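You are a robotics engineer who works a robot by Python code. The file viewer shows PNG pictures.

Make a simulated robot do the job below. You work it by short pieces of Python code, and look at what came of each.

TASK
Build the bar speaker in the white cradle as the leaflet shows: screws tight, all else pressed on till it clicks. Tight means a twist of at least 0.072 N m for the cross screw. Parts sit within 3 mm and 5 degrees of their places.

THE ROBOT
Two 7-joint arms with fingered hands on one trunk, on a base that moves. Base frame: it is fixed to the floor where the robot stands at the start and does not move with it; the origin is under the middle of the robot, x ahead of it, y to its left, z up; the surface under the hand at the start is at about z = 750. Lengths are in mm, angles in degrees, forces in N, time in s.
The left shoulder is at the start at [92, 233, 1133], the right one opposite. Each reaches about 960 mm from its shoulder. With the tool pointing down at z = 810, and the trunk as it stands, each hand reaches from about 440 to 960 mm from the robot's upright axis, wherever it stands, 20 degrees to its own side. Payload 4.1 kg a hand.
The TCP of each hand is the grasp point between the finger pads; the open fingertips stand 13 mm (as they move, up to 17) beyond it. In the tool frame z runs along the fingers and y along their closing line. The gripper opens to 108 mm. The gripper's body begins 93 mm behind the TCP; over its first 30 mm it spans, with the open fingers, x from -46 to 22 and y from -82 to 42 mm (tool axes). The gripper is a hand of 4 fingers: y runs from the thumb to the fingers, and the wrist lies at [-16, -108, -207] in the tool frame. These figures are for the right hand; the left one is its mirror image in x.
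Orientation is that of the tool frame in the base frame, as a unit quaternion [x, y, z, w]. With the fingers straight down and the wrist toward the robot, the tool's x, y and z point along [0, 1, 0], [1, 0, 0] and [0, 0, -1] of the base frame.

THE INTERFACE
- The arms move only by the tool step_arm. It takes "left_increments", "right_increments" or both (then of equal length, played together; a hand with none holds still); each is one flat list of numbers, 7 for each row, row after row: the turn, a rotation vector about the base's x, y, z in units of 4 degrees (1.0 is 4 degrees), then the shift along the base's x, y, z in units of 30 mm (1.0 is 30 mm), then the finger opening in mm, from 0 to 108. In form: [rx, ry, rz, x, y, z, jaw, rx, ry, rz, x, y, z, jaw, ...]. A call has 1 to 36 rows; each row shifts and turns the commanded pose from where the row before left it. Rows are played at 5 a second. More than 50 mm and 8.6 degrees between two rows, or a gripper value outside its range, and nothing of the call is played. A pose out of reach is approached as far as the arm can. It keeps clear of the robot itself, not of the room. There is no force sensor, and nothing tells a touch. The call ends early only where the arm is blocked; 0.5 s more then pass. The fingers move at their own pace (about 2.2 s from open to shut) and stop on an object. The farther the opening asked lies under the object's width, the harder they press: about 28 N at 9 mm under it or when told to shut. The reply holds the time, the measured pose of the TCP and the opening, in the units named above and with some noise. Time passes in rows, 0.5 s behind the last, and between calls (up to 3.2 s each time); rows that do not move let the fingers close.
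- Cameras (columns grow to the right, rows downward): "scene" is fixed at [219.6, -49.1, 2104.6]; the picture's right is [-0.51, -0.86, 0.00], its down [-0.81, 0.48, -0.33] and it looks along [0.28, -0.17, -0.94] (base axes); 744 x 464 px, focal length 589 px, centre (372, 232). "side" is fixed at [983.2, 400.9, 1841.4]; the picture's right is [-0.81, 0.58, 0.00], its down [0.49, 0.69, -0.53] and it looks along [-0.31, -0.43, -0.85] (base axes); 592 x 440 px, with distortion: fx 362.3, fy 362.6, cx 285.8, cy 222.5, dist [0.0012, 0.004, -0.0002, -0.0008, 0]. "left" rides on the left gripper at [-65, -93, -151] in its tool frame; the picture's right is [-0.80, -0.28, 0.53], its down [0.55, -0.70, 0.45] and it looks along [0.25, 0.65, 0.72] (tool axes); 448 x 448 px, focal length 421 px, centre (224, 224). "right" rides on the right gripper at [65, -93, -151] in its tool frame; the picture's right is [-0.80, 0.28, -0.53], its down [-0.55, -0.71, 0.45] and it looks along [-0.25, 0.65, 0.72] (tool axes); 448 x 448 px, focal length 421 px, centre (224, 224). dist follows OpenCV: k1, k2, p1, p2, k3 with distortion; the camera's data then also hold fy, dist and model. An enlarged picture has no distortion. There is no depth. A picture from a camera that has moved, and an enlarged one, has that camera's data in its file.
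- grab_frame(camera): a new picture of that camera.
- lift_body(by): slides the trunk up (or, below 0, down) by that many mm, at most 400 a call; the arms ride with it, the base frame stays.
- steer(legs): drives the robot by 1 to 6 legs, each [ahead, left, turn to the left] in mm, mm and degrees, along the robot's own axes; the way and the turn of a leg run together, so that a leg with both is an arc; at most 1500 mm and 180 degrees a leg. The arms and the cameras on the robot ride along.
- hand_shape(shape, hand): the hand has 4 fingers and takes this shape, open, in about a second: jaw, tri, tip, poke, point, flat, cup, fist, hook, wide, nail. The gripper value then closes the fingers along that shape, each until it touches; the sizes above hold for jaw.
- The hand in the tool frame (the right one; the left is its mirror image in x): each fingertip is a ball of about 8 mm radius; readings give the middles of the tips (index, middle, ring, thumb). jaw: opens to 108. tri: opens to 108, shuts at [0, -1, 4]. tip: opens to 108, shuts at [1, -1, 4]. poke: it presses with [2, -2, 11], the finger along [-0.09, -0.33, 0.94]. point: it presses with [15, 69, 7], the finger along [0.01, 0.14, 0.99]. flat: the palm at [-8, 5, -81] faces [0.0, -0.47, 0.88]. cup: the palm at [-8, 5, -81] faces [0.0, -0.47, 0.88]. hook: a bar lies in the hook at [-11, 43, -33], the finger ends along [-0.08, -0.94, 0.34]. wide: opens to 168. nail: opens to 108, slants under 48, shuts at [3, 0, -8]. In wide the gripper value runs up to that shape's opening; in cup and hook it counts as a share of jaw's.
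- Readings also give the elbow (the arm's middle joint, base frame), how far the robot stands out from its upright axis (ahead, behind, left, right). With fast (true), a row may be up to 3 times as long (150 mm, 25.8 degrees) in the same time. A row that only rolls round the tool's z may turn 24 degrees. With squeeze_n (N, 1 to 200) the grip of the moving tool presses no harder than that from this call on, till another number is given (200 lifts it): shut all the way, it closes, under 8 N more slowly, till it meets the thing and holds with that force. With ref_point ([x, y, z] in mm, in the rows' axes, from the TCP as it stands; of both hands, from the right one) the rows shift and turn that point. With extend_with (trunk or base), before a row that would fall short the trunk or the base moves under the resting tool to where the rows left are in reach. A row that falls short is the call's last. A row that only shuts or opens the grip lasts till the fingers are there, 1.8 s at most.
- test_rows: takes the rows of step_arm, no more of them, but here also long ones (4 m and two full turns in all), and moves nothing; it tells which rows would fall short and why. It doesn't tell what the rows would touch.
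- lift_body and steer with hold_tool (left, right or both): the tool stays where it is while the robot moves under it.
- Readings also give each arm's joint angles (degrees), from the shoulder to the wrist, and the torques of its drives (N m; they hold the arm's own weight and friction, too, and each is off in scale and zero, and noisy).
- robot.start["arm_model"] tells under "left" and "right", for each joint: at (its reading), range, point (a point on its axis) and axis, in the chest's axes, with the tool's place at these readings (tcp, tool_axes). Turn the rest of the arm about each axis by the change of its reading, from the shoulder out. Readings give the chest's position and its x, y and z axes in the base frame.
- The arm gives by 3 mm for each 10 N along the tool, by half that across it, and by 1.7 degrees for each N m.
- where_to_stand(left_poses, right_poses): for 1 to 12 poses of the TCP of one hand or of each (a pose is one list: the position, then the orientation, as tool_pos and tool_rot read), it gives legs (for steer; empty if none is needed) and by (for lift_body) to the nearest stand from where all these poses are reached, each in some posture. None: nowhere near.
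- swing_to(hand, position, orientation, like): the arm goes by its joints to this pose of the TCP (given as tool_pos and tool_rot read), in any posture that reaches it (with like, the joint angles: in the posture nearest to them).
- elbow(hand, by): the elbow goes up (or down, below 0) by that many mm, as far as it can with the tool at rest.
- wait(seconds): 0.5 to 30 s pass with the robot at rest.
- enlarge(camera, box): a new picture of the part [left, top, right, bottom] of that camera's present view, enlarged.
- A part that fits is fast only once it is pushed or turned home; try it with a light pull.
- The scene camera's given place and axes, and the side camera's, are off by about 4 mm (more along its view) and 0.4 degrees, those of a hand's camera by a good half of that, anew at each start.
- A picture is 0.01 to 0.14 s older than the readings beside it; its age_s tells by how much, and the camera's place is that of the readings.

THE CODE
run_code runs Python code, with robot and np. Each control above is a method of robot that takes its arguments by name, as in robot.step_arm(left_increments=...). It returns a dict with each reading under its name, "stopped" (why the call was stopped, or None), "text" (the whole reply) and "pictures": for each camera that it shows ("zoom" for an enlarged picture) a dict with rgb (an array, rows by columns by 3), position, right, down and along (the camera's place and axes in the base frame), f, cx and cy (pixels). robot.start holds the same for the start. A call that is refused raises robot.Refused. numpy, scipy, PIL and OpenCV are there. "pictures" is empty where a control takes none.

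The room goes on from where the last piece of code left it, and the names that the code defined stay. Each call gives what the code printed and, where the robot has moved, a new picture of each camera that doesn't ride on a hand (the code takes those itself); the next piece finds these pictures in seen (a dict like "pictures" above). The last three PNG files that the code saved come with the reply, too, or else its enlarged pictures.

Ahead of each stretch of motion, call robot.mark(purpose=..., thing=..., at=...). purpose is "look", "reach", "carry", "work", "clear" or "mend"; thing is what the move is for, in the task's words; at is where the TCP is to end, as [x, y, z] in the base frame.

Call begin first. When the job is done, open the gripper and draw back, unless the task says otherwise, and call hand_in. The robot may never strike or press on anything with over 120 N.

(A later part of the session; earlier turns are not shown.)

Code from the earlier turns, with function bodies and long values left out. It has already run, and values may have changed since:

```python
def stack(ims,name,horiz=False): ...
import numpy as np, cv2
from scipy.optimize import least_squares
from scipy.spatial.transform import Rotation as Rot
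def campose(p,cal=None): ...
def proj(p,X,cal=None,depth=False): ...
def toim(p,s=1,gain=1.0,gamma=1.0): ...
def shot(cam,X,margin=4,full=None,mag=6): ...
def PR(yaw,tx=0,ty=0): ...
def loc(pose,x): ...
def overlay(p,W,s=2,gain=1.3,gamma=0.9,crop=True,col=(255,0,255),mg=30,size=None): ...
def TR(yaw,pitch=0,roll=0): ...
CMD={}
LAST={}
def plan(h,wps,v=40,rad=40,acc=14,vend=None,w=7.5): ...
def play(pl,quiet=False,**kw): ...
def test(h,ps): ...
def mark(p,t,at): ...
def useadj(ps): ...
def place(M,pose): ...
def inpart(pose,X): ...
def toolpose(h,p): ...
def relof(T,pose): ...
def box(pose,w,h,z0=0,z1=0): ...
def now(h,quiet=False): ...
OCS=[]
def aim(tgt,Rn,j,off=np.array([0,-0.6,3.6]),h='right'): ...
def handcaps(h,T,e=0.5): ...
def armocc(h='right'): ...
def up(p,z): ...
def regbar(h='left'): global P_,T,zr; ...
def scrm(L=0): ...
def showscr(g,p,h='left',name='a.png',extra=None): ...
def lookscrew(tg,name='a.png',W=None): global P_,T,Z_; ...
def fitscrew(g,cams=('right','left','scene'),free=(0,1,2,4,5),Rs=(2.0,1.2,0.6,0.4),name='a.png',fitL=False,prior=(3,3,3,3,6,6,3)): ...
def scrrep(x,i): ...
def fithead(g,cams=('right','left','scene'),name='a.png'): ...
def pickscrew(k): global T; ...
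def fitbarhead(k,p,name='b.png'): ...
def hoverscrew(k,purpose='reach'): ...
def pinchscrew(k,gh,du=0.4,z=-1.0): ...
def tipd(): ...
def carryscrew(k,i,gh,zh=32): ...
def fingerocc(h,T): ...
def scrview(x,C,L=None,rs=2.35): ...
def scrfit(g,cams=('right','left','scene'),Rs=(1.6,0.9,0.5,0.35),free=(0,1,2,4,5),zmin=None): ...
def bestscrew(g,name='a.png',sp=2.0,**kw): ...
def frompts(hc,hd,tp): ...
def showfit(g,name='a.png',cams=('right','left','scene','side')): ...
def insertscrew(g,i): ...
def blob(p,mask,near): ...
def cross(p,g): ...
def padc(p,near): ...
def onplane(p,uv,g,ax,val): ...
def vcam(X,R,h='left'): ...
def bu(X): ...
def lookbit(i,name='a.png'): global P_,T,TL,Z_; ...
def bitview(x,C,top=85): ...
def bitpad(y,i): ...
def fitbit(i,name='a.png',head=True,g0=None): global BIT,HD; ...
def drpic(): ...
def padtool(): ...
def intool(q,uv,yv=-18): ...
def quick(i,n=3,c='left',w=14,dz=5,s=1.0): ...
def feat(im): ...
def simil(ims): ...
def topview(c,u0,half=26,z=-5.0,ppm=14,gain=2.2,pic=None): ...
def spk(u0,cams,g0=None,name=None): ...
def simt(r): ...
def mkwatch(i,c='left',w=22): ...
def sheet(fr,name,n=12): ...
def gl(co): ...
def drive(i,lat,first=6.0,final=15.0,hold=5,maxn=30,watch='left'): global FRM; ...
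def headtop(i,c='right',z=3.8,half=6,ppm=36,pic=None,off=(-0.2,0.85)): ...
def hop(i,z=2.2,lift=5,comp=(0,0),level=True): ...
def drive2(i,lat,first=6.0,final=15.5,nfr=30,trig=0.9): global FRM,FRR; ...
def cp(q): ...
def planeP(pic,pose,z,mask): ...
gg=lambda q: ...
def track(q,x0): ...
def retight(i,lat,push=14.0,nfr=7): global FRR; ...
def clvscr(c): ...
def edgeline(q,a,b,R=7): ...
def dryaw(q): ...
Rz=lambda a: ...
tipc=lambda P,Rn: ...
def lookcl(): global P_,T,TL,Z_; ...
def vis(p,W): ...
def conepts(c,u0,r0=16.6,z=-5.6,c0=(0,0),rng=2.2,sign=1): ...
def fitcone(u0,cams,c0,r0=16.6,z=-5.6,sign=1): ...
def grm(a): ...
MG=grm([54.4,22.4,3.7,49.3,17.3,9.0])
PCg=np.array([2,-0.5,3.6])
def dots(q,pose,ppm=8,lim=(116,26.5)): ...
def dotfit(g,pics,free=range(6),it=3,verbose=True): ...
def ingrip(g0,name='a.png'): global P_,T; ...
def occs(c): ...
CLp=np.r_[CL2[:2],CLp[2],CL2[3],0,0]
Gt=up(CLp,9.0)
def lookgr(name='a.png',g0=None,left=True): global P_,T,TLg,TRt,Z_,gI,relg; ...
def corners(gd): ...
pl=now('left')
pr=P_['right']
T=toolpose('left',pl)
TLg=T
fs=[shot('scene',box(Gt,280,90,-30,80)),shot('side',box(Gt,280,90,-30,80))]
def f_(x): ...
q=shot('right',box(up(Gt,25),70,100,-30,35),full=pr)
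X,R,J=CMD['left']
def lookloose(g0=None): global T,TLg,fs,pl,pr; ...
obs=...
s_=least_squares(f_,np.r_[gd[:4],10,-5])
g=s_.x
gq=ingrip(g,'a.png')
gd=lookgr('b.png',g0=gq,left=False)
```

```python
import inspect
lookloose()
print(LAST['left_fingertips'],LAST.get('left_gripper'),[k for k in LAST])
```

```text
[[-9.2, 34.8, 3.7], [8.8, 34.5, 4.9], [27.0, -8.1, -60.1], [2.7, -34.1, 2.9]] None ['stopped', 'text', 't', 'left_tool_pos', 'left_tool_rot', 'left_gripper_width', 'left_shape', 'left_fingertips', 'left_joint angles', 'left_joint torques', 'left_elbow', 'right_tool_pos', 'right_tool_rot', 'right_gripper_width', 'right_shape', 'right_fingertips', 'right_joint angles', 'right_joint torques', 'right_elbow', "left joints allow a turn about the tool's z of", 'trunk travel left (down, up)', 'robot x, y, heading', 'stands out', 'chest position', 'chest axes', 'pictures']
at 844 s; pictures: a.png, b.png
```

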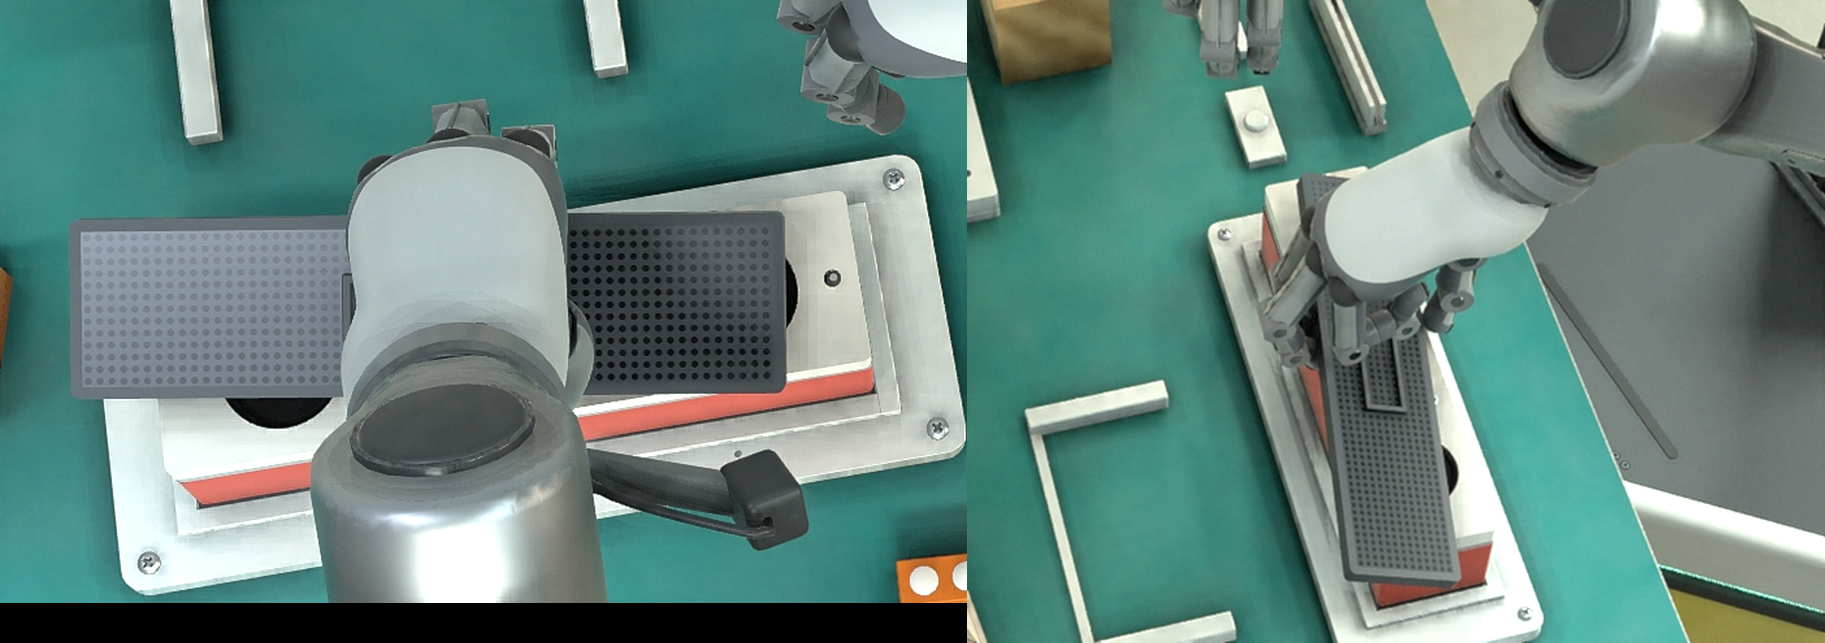

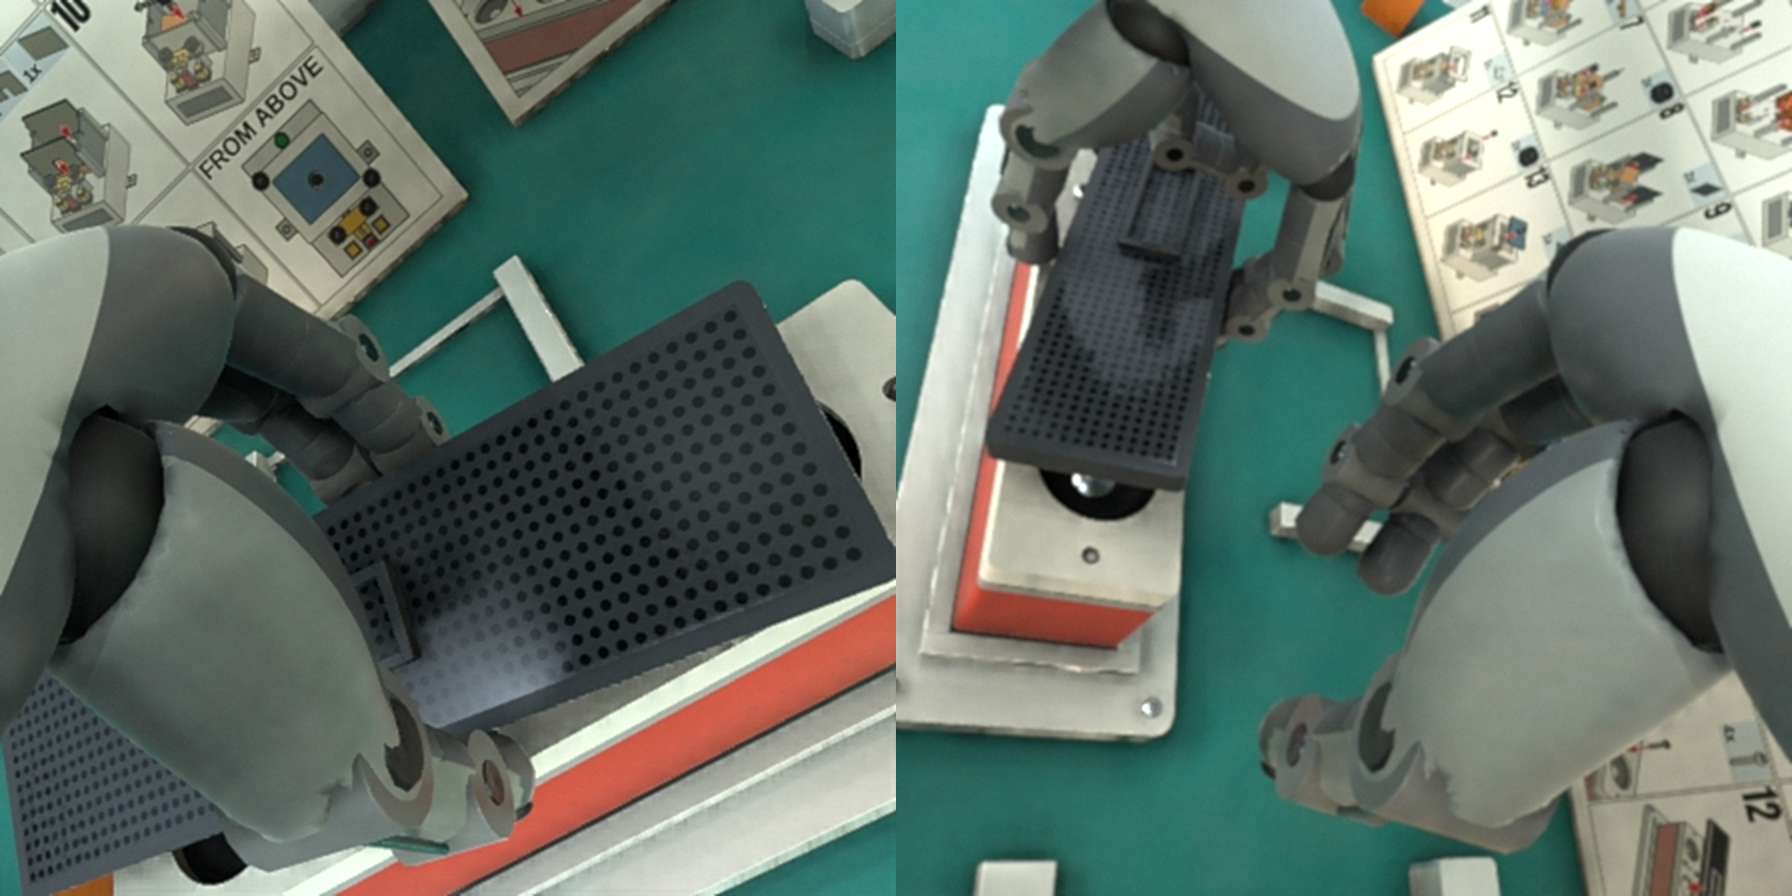

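```python
X,R,J=CMD['left']
ps=[(X+[0,0,-1.0],R,55.6),(X+[0,0,-2.0],R,55.6),(X+[0,0,-3],R,59),(X+[0,0,-3.5],R,59),(X+[0,0,-4],R,63),(X+[0,0,-4],R,63),(X+[0,0,-4],R,67),(X+[0,0,-4],R,67)]
print(test('left',ps))
mark('mend','grille',ps[-1][0])
r=play({'left':ps})
lookloose()
print(LAST['left_fingertips'])
```

```text
every row is in reach
left fingertips at the last pose, as now bent (base frame): [[552.0, -102.0, 837.0], [559.0, -84.0, 838.0], [525.0, -53.0, 902.0], [493.0, -65.0, 838.0]]
left t 846.2 pos [523.6 -81.3 841.8] ypr [-20.87  -0.01   0.83] err [-0.04 -1.57  0.87] w 66.4
   tips [[-9.8, 41.2, 4.0], [8.9, 41.3, 4.7], [27.0, -8.1, -60.1], [4.2, -41.0, 2.5]] q [79.3, 71.3, -104.9, 132.2, 28.0, -54.6, 92.7] chest 1132.6
[[-9.8, 41.2, 4.0], [8.9, 41.3, 4.7], [27.0, -8.1, -60.1], [4.2, -41.0, 2.5]]
at 846 s; pictures: scene, side, a.png, b.png
```

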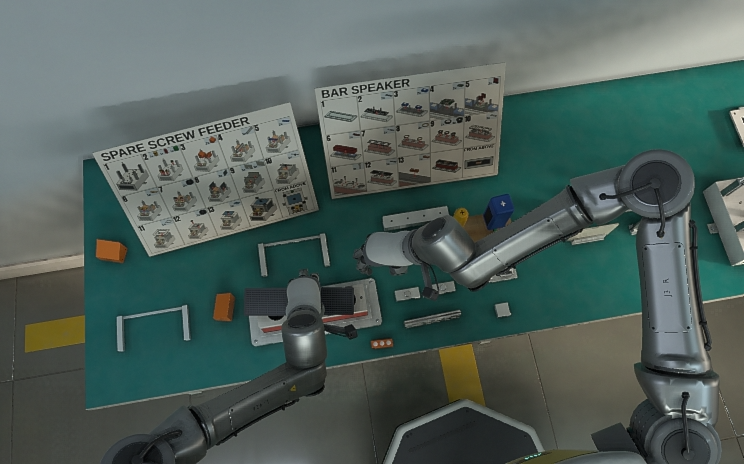

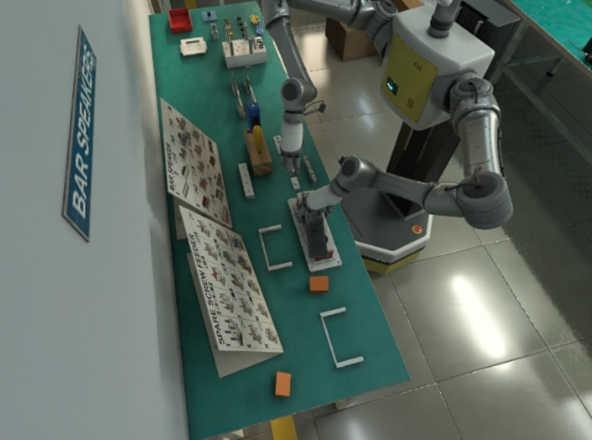

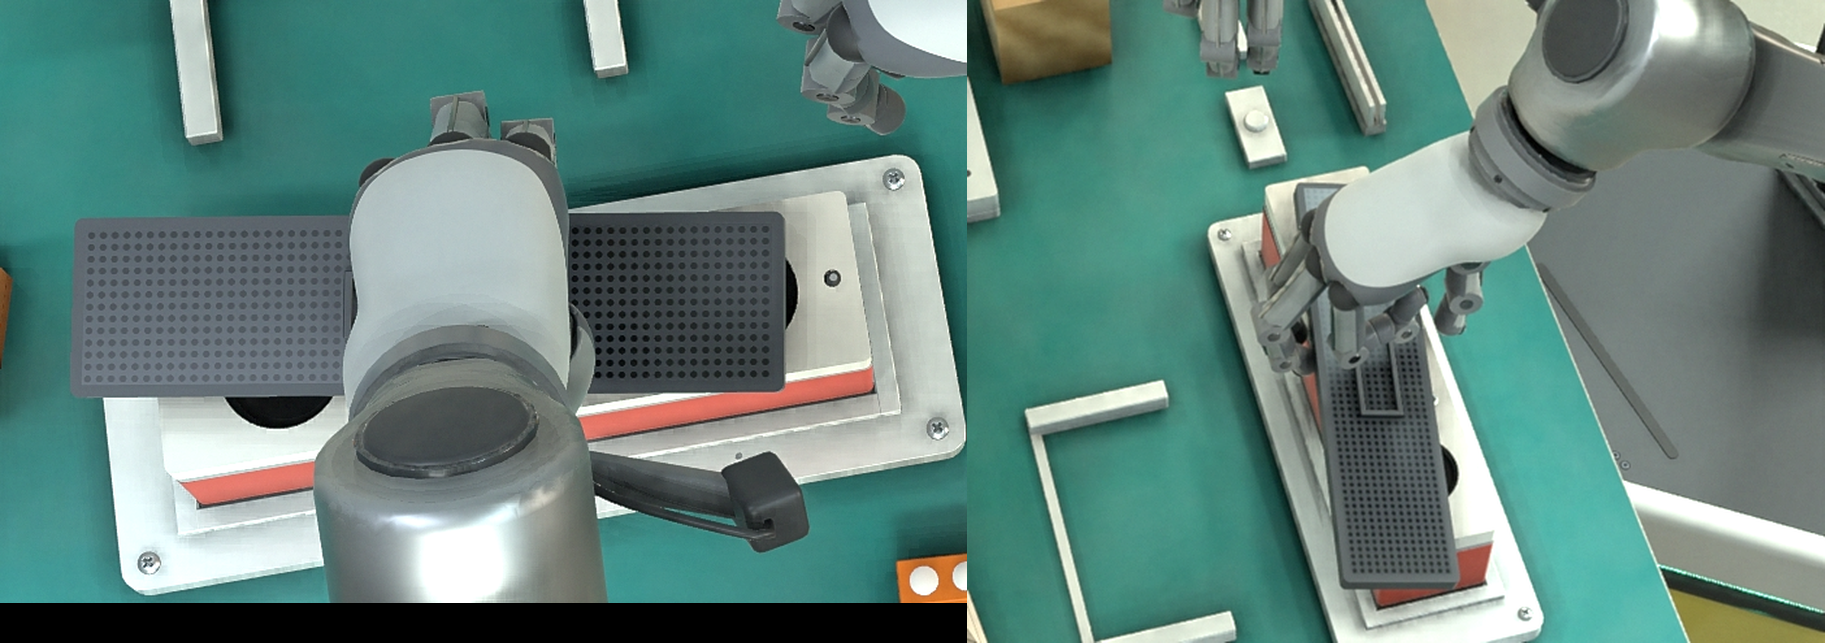

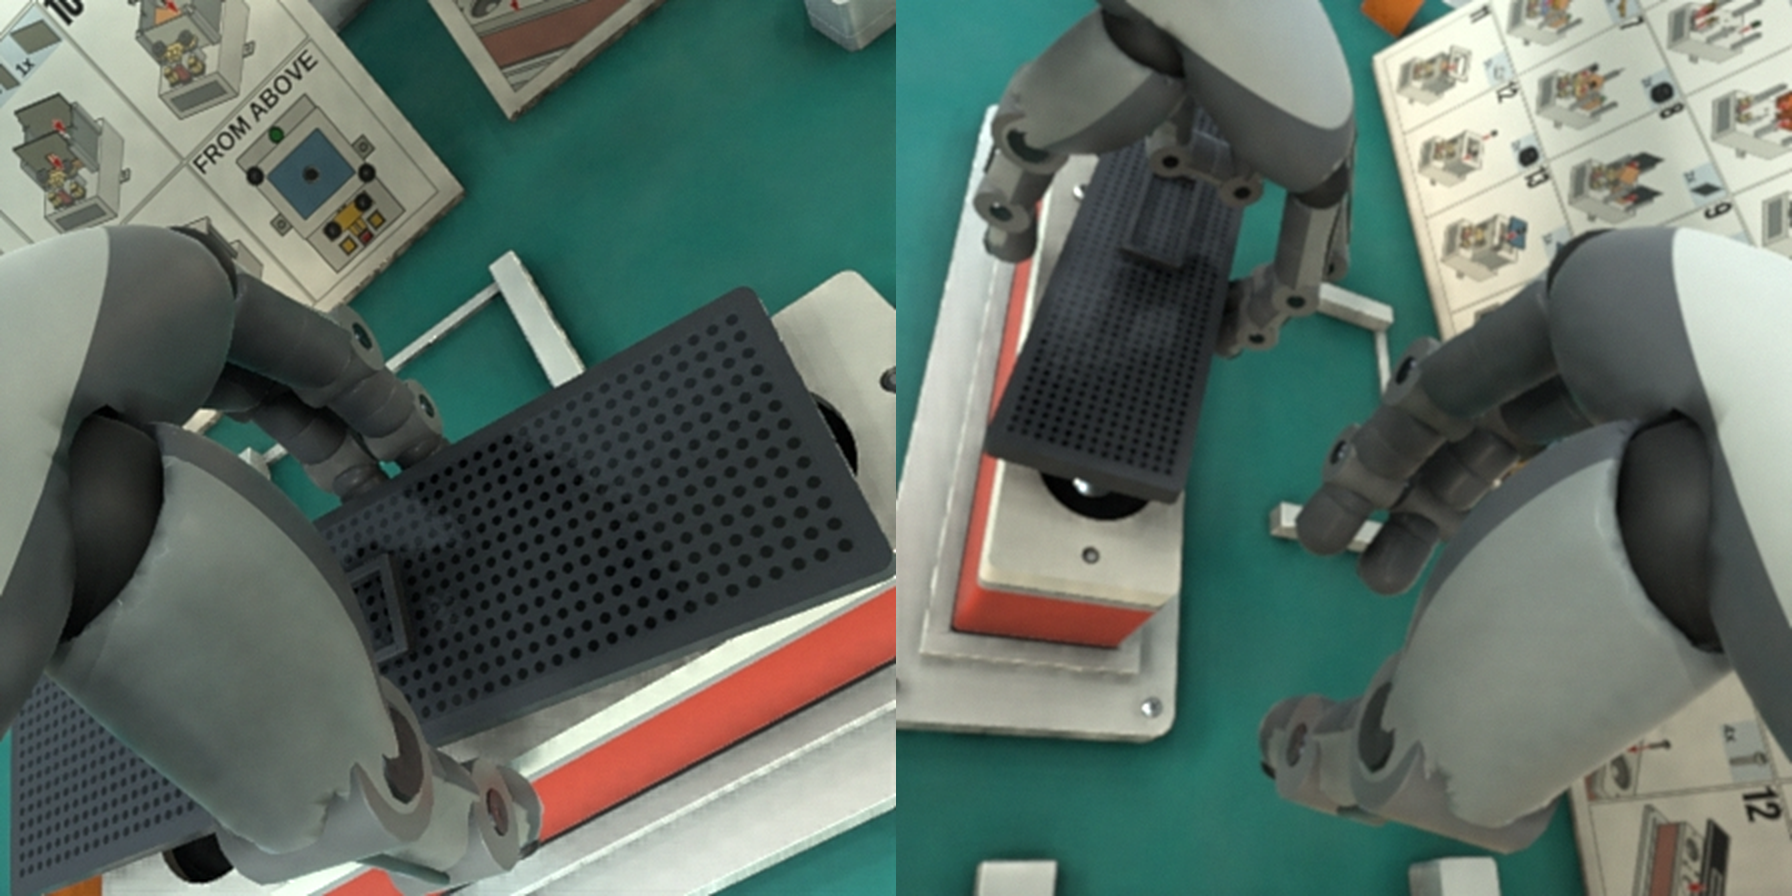

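```python
print(obs if 'obs' in globals() else None)
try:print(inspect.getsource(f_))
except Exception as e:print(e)
# corner fit from the pictures (top outer corners)
sc,sd=fs
o=[(sc,(74/1.3,218/1.3),(-120,30,0)),(sc,(70/1.3,397/1.3),(-120,-30,0)),(sc,(785/1.3,211/1.3),(120,30,0)),(sc,(786/1.3,391/1.3),(120,-30,0)),
   (pl,(748/2,282/2),(120,30,0)),(pl,(897/2,558/2),(120,-30,0)),(pr,((984-896)/2,428/2),(120,-30,0)),(pr,((1182-896)/2,488/2),(120,30,0))]
def ff(g):return np.concatenate([(proj(q,loc(g,[P]))[0]-np.array(uv))*np.linalg.norm(campose(q)[0]-g[:3])/q['f'] for q,uv,P in o])
s_=least_squares(ff,gd);g1=s_.x;print(inpart(Gt,g1[:3]).round(1),(g1[3]-Gt[3]).round(1),g1[4:].round(1),s_.fun.round(1))
g2=ingrip(g1,'a.png');print(inpart(Gt,g2[:3]).round(1),(g2[3]-Gt[3]).round(1),g2[4:].round(1))
relg=relof(T,g2);TLg=T
g3=lookgr('b.png',g0=g2,left=False);corners(g3)
```

```text
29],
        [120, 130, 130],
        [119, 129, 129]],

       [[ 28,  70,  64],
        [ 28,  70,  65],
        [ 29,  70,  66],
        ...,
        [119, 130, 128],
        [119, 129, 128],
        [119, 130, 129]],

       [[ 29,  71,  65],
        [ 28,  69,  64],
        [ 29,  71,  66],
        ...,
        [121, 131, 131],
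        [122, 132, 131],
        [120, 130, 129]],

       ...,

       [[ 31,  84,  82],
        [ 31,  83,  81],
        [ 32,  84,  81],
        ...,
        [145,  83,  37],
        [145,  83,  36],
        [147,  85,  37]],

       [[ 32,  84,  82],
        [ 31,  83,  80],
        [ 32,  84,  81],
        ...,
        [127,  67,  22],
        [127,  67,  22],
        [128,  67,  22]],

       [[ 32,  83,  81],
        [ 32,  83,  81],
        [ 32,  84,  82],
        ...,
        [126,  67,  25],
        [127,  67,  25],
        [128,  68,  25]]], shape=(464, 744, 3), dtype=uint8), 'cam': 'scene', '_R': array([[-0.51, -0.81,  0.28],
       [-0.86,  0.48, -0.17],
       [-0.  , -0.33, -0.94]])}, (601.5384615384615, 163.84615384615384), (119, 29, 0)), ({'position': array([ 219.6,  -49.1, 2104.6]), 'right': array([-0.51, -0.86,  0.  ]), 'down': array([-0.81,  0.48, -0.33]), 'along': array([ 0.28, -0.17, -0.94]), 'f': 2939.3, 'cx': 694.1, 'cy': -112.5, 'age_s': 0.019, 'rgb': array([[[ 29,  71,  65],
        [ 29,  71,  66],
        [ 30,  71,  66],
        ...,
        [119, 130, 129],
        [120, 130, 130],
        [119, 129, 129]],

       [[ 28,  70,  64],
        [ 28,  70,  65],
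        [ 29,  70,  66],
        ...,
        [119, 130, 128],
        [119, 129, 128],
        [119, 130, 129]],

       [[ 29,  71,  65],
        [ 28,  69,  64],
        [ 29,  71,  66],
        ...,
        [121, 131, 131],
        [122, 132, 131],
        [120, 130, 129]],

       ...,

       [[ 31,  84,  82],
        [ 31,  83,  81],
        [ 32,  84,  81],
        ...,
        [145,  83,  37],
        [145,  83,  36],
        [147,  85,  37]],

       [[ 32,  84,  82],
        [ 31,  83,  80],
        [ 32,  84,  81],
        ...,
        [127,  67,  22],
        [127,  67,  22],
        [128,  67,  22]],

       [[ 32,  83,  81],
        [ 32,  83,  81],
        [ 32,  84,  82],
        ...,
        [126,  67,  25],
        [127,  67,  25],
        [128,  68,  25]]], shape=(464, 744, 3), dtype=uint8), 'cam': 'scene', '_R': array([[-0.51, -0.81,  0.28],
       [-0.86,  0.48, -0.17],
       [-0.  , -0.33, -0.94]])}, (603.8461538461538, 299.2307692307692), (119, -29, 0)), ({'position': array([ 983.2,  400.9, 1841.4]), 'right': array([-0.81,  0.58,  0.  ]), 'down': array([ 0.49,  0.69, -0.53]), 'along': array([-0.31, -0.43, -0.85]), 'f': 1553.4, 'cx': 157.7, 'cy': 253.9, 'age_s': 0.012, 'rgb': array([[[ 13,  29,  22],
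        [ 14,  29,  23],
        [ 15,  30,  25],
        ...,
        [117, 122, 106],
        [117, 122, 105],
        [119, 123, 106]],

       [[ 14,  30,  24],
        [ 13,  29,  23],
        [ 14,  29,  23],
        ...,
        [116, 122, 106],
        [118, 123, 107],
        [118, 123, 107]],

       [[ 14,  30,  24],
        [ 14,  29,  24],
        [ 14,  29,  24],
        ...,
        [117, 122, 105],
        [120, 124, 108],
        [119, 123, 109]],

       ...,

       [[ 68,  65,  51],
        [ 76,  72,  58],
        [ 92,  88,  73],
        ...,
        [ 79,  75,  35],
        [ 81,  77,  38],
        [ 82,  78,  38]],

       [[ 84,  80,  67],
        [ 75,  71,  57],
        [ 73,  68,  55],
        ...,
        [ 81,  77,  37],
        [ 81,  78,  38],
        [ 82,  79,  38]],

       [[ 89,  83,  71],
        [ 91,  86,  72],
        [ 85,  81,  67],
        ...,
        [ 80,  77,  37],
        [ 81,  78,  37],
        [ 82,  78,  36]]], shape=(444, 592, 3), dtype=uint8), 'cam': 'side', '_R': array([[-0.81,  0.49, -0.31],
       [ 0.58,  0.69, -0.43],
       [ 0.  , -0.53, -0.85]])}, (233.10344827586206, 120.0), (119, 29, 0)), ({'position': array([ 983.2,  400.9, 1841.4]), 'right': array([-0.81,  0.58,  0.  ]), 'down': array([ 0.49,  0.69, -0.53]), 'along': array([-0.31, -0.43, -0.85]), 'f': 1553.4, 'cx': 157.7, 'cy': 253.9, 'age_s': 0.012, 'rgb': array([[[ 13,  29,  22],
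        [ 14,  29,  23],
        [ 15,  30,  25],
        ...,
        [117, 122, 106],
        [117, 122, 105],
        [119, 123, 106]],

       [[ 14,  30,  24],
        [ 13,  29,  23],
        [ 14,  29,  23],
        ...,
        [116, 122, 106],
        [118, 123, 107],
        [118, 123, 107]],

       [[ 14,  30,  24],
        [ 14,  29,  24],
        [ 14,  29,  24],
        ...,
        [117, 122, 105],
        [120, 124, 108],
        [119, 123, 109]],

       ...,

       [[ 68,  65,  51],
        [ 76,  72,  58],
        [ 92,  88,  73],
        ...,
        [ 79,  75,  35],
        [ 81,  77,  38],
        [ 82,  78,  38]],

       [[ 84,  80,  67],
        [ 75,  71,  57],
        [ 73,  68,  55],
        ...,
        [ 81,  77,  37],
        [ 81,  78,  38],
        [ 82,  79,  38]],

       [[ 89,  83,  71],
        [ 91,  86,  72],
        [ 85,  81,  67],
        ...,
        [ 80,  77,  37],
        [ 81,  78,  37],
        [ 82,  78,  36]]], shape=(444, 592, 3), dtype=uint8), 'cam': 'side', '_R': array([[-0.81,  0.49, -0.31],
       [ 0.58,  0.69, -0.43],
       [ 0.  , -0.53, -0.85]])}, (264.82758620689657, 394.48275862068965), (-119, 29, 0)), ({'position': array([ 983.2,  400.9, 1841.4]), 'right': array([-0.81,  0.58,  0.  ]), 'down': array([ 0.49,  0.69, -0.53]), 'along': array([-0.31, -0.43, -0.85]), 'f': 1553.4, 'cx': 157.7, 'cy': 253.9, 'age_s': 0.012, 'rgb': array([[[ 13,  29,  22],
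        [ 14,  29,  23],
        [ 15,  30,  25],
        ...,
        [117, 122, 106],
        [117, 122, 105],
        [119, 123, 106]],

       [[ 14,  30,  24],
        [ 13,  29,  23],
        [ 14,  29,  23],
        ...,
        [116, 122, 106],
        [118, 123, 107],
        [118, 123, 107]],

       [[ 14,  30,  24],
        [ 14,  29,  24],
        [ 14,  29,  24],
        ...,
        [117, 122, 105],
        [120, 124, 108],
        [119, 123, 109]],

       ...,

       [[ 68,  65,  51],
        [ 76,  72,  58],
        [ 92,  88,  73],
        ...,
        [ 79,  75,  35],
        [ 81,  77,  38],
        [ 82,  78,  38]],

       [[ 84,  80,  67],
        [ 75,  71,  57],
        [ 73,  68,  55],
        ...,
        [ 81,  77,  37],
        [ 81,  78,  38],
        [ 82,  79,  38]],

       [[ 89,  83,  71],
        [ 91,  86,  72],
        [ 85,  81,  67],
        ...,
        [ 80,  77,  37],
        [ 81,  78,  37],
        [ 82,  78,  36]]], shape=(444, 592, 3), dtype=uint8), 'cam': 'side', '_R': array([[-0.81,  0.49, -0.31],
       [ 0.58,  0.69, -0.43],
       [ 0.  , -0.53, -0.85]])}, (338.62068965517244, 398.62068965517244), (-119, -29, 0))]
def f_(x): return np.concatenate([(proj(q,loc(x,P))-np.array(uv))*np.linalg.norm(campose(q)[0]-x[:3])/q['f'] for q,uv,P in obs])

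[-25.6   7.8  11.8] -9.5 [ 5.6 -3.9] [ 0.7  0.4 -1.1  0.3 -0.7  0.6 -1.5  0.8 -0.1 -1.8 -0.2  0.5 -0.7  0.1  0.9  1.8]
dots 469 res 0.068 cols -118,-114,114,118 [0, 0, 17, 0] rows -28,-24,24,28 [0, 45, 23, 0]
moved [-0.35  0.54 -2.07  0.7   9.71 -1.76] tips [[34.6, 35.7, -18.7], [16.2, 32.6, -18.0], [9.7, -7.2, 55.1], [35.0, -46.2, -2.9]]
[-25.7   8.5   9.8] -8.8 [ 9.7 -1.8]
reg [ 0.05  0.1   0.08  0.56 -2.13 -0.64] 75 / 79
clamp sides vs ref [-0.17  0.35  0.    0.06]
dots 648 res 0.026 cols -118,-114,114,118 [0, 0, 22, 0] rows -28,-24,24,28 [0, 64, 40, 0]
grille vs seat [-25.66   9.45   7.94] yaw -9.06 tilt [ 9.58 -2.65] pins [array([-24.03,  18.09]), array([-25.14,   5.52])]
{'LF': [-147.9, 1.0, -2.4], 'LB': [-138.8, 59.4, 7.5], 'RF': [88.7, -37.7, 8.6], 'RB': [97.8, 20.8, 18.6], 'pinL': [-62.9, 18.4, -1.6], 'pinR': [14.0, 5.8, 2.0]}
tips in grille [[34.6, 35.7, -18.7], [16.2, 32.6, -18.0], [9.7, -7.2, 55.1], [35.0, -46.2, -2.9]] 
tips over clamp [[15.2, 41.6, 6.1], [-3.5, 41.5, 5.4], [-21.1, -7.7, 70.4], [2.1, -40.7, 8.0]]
at 846 s; pictures: a.png, b.png
```

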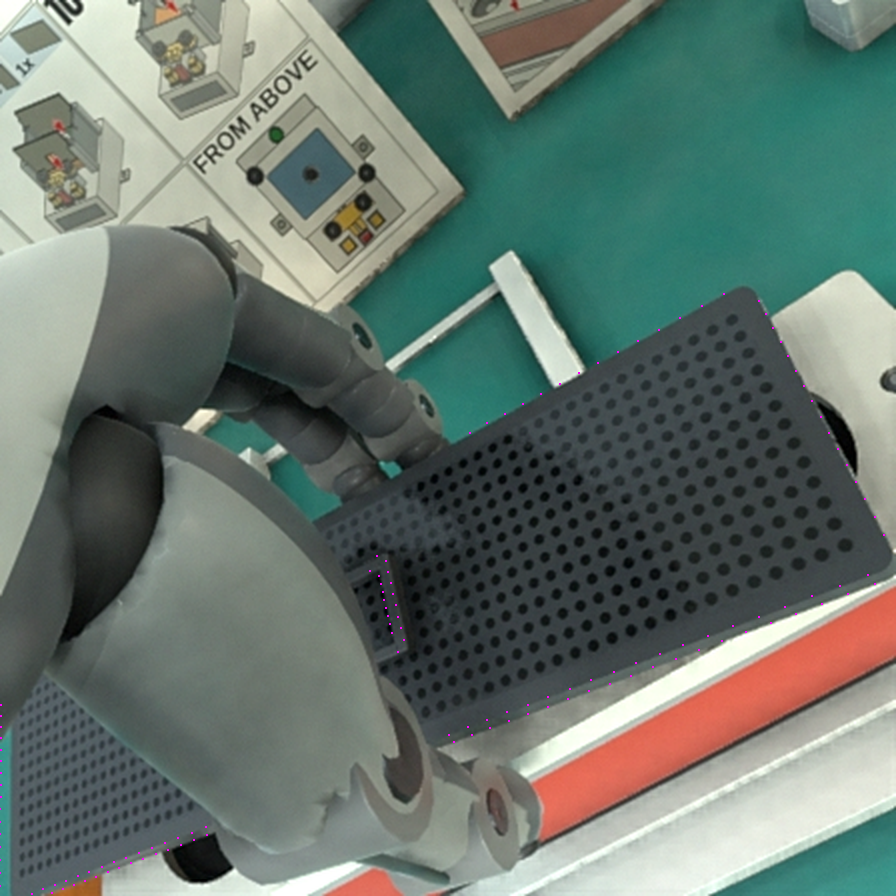

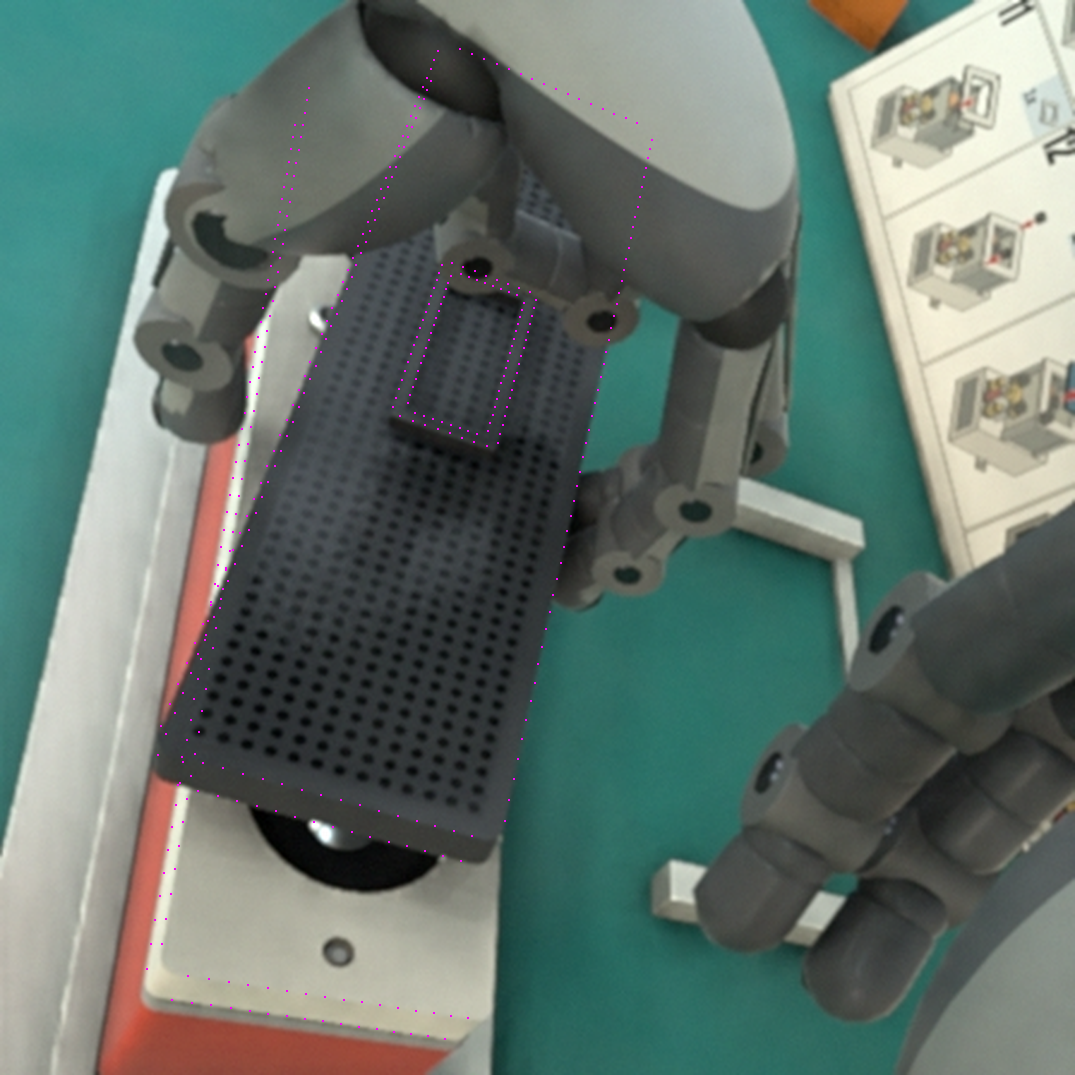

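```python
gL,gR_=g2.copy(),g3.copy()
Rg=PR(*gL[3:6])@PR(gL[3]).T@TR(gL[3])
for u0 in (0,15,25,35):
    print(u0,'thumb closed',inpart(CLp,loc(gR_,[u0-2,-38.3,-3])).round(1),'open',inpart(CLp,loc(gR_,[u0-2,-43,-3])).round(1),'fingers',inpart(CLp,loc(gR_,[u0-9,37,-3])).round(1))
print(PCg, T[0]-CMD['left'][0], Rot.from_matrix(T[1]@CMD['left'][1].T).as_rotvec(degrees=True))
u0=24
w2=aim(loc(gL,[u0,0,-3]),Rg,68,off=np.array(PCg),h='left')
X,R,J=CMD['left']
w1=(X+PR(gL[3])@np.array([0,5,2.]),R,73)
ps=plan('left',[w1,w2],v=5,rad=3,acc=4)
print(len(ps),test('left',ps))
tp=np.array(LAST['left_fingertips']);
for Xp,Rp,Jp in ps:
    d=(Jp-66.4)/2;t_=tp[[0,1,3]]+np.array([[0,d,0],[0,d,0],[0,-d,0]])
    Rw=Rp@CMD['left'][1].T@T[1];W=t_@Rw.T+Xp+(T[0]-CMD['left'][0]);tg=inpart(gL,W)
    print(round(Jp,1),tg.round(1).tolist(),inpart(CLp,loc(gR_,tg[2])).round(1))
```

```text
0 thumb closed [-33.2 -27.1   7.5] open [-33.9 -31.7   6.7] fingers [-28.7  47.4  19.7]
15 thumb closed [-18.4 -29.5   8.2] open [-19.1 -34.1   7.4] fingers [-13.9  45.   20.4]
25 thumb closed [ -8.6 -31.1   8.7] open [ -9.3 -35.7   7.9] fingers [-4.1 43.4 20.9]
35 thumb closed [  1.3 -32.7   9.1] open [  0.6 -37.3   8.3] fingers [ 5.8 41.8 21.3]
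[ 2.  -0.5  3.6] [ 0.17 -0.99  0.83] [-0.19  0.2  -0.12]
17 every row is in reach
left fingertips at the last pose, as now bent (base frame): [[561.0, -106.0, 853.0], [571.0, -90.0, 853.0], [530.0, -43.0, 907.0], [499.0, -53.0, 840.0]]
71.2 [[34.2, 41.7, -18.2], [15.7, 38.6, -17.6], [35.4, -44.9, -1.6]] [  2.6 -39.8   9.5]
72.8 [[33.9, 43.7, -17.1], [15.4, 40.8, -16.6], [34.7, -44.5, -1.0]] [  1.8 -39.3  10.1]
72.4 [[34.2, 43.9, -16.3], [15.7, 41.2, -15.8], [33.9, -44.2, -1.2]] [  1.1 -38.9  10. ]
72.1 [[34.4, 44.0, -15.4], [15.9, 41.5, -15.0], [33.1, -43.9, -1.3]] [  0.4 -38.5   9.9]
71.8 [[34.6, 44.0, -14.5], [16.0, 41.7, -14.2], [32.2, -43.7, -1.4]] [ -0.4 -38.1   9.8]
71.5 [[34.7, 44.0, -13.6], [16.2, 41.8, -13.4], [31.3, -43.5, -1.5]] [ -1.3 -37.8   9.7]
71.1 [[34.9, 43.9, -12.6], [16.3, 42.0, -12.5], [30.4, -43.4, -1.5]] [ -2.2 -37.5   9.6]
70.8 [[35.0, 43.8, -11.7], [16.4, 42.1, -11.7], [29.5, -43.2, -1.6]] [ -3.  -37.2   9.6]
70.5 [[35.1, 43.7, -10.7], [16.4, 42.2, -10.8], [28.6, -43.0, -1.6]] [ -3.9 -36.8   9.5]
70.2 [[35.2, 43.6, -9.8], [16.5, 42.3, -9.9], [27.7, -42.9, -1.6]] [ -4.7 -36.5   9.5]
69.9 [[35.3, 43.4, -8.8], [16.6, 42.3, -9.1], [26.8, -42.7, -1.7]] [ -5.6 -36.2   9.4]
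69.5 [[35.4, 43.3, -7.9], [16.7, 42.4, -8.2], [25.9, -42.4, -1.7]] [ -6.4 -35.8   9.4]
69.2 [[35.5, 43.2, -6.9], [16.8, 42.5, -7.4], [25.0, -42.2, -1.8]] [ -7.2 -35.4   9.3]
68.9 [[35.6, 43.0, -6.0], [16.9, 42.5, -6.5], [24.2, -42.0, -1.8]] [ -8.1 -35.1   9.3]
68.6 [[35.7, 42.8, -5.1], [17.0, 42.6, -5.6], [23.3, -41.8, -1.8]] [ -8.9 -34.7   9.2]
68.2 [[35.7, 42.6, -4.1], [17.0, 42.6, -4.8], [22.5, -41.5, -1.9]] [ -9.7 -34.3   9.2]
68.0 [[35.8, 42.5, -3.4], [17.1, 42.6, -4.1], [21.8, -41.3, -1.9]] [-10.3 -34.    9.2]
at 846 s; pictures: scene, side
```

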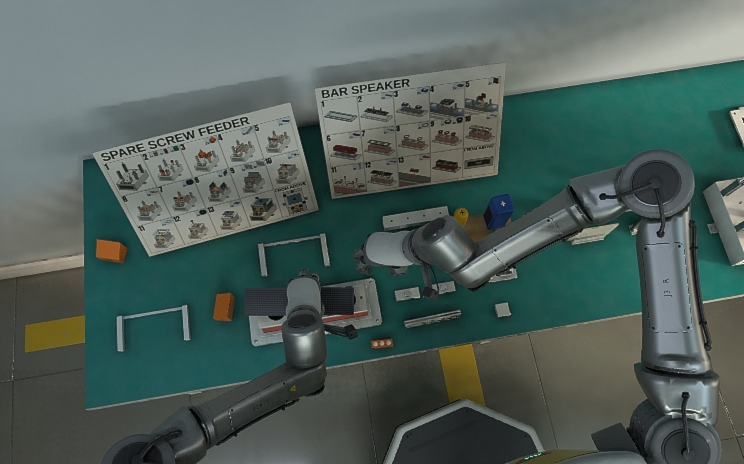

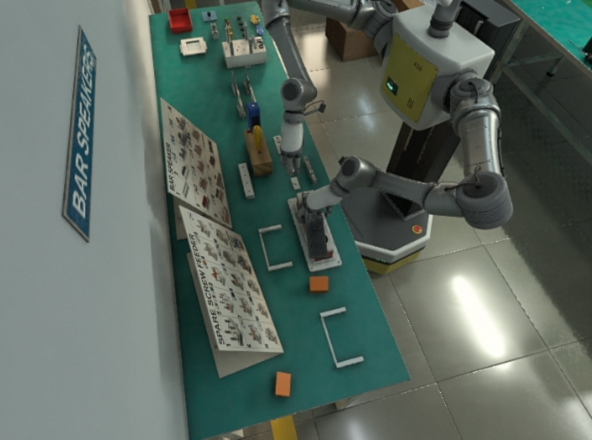

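```python
ps=plan('left',[w1,w2],v=8,rad=3,acc=4);print(len(ps),test('left',ps))
mark('mend','grille',ps[-1][0])
r=play({'left':ps})
g2=ingrip(gL,'a.png');relg=relof(T,g2);TLg=T
g3=lookgr('b.png',g0=gR_,left=False);corners(g3)
```

```text
12 every row is in reach
left fingertips at the last pose, as now bent (base frame): [[561.0, -106.0, 854.0], [571.0, -90.0, 853.0], [530.0, -43.0, 907.0], [499.0, -53.0, 840.0]]
left t 849.1 pos [531.4 -76.8 850.2] ypr [-30.32  -9.79  -1.38] err [ 0.73 -0.44  0.65] w 67.6
   tips [[-9.8, 41.2, 4.0], [9.4, 41.0, 4.9], [27.0, -8.1, -60.1], [4.2, -41.0, 2.5]] q [71.1, 76.9, -100.9, 130.6, 11.6, -41.7, 91.2] chest 1132.6
dots 29 res 0.149 cols -118,-114,114,118 [0, 0, 0, 0] rows -28,-24,24,28 [0, 0, 0, 0]
moved [ 0.1   0.13  0.95 -0.56  8.67 -2.53] tips [[34.1, 41.7, -4.8], [14.9, 41.3, -5.4], [-0.8, -9.1, 59.1], [21.1, -40.6, -4.5]]
reg [ 0.06  0.1   0.06  0.56 -2.17 -0.45] 87 / 91
clamp sides vs ref [-0.17 -0.23  0.    0.28]
dots 180 res 0.146 cols -118,-114,114,118 [0, 0, 5, 5] rows -28,-24,24,28 [0, 14, 8, 1]
grille vs seat [-34.6   13.05   0.43] yaw -10.39 tilt [10.99  0.29] pins [array([-33.52,  22.89]), array([-34.8 ,   8.86])]
{'LF': [-157.7, 7.4, -4.5], 'LB': [-147.1, 65.3, 6.9], 'RF': [78.4, -35.8, -5.7], 'RB': [89.0, 22.1, 5.7], 'pinL': [-72.5, 23.3, -7.1], 'pinR': [4.3, 9.2, -7.5]}
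tips in grille [[34.1, 41.7, -4.8], [14.9, 41.3, -5.4], [-0.8, -9.1, 59.1], [21.1, -40.6, -4.5]] 
tips over clamp [[6.5, 48.1, 12.5], [-12.4, 51.3, 12.0], [-38.7, -6.8, 65.7], [-20.9, -29.1, -2.9]]
at 849 s; pictures: scene, side, a.png, b.png
```

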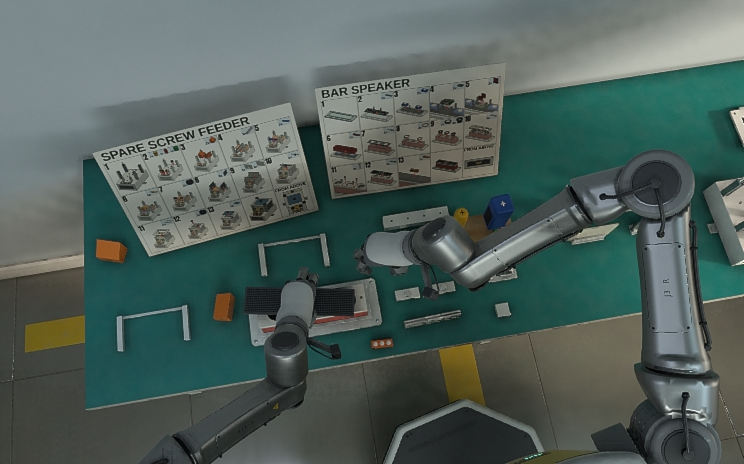

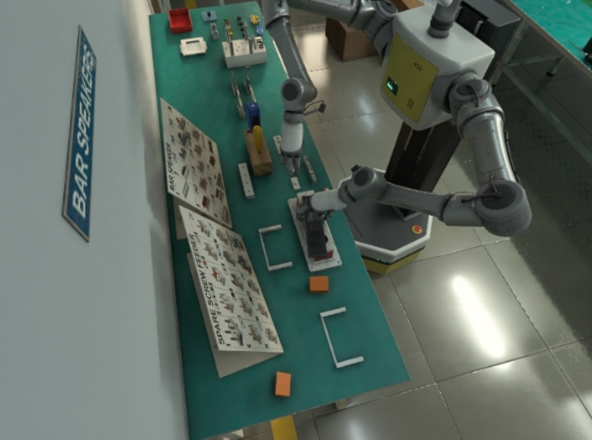

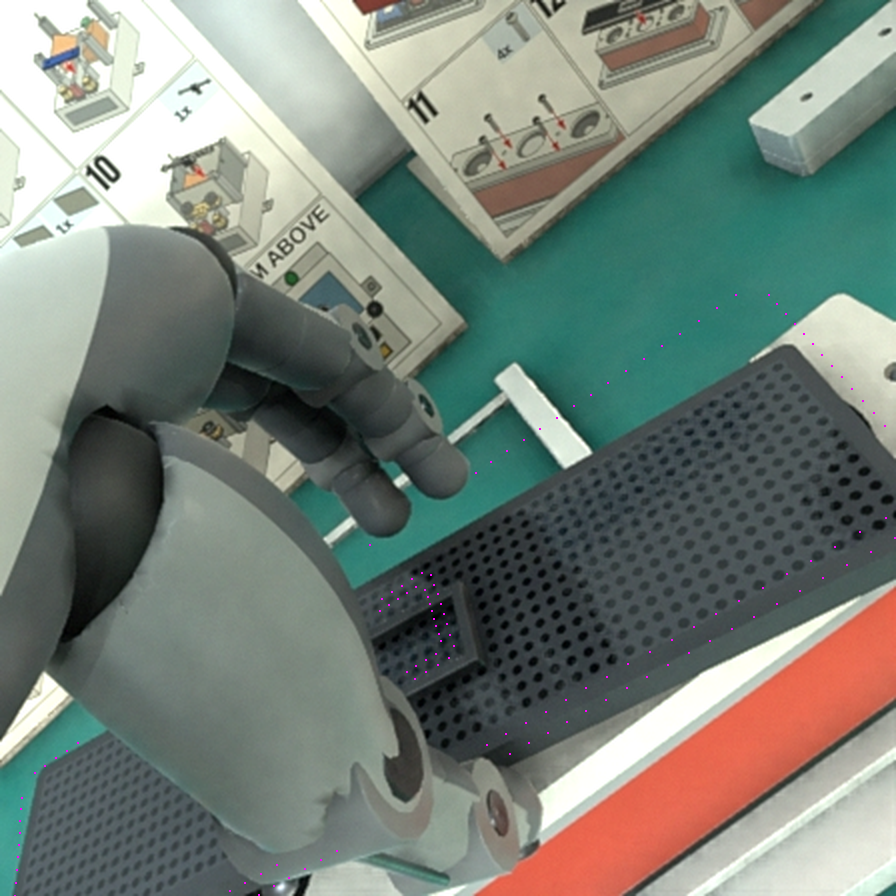

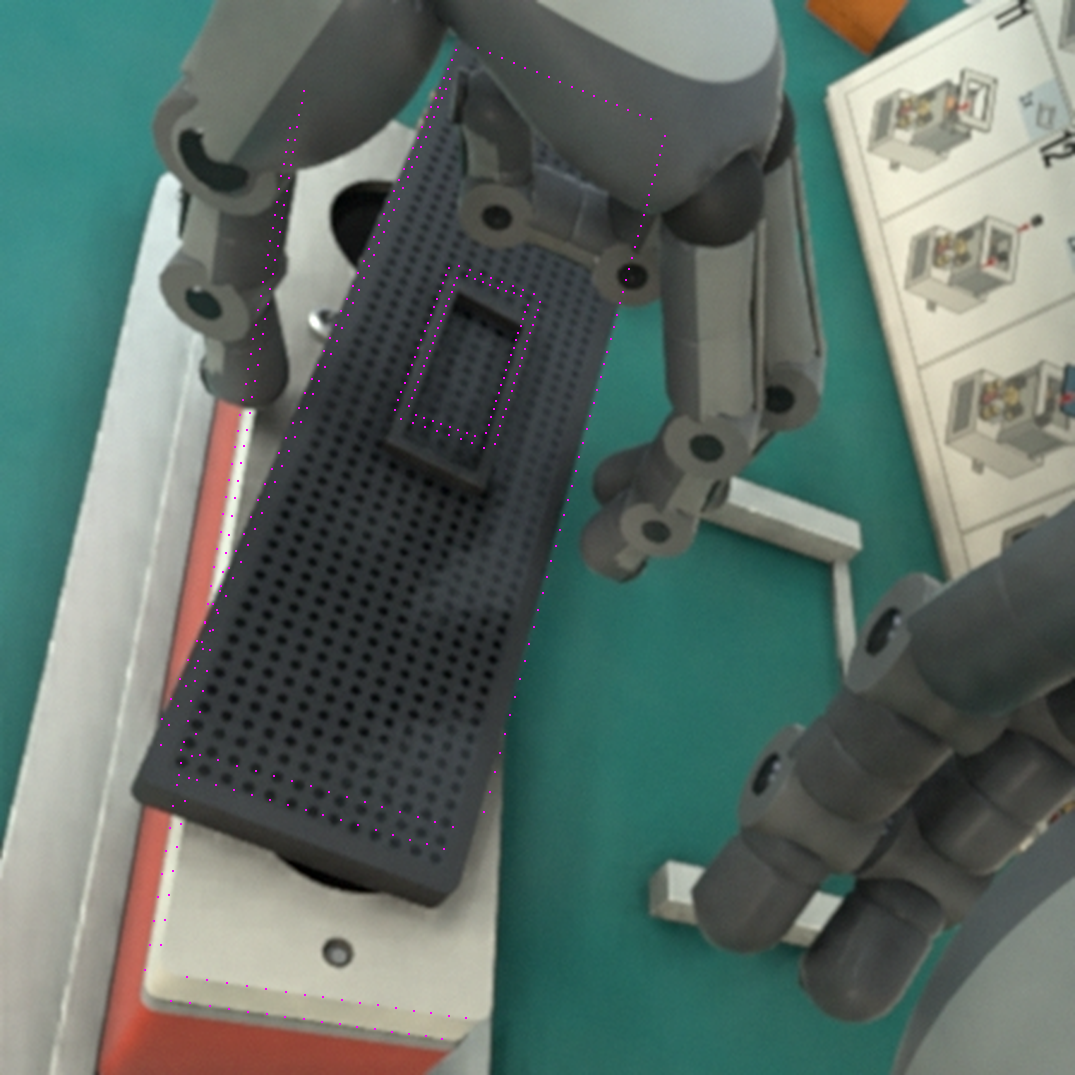

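```python
lookloose()
```

```text
at 849 s; pictures: a.png, b.png
```

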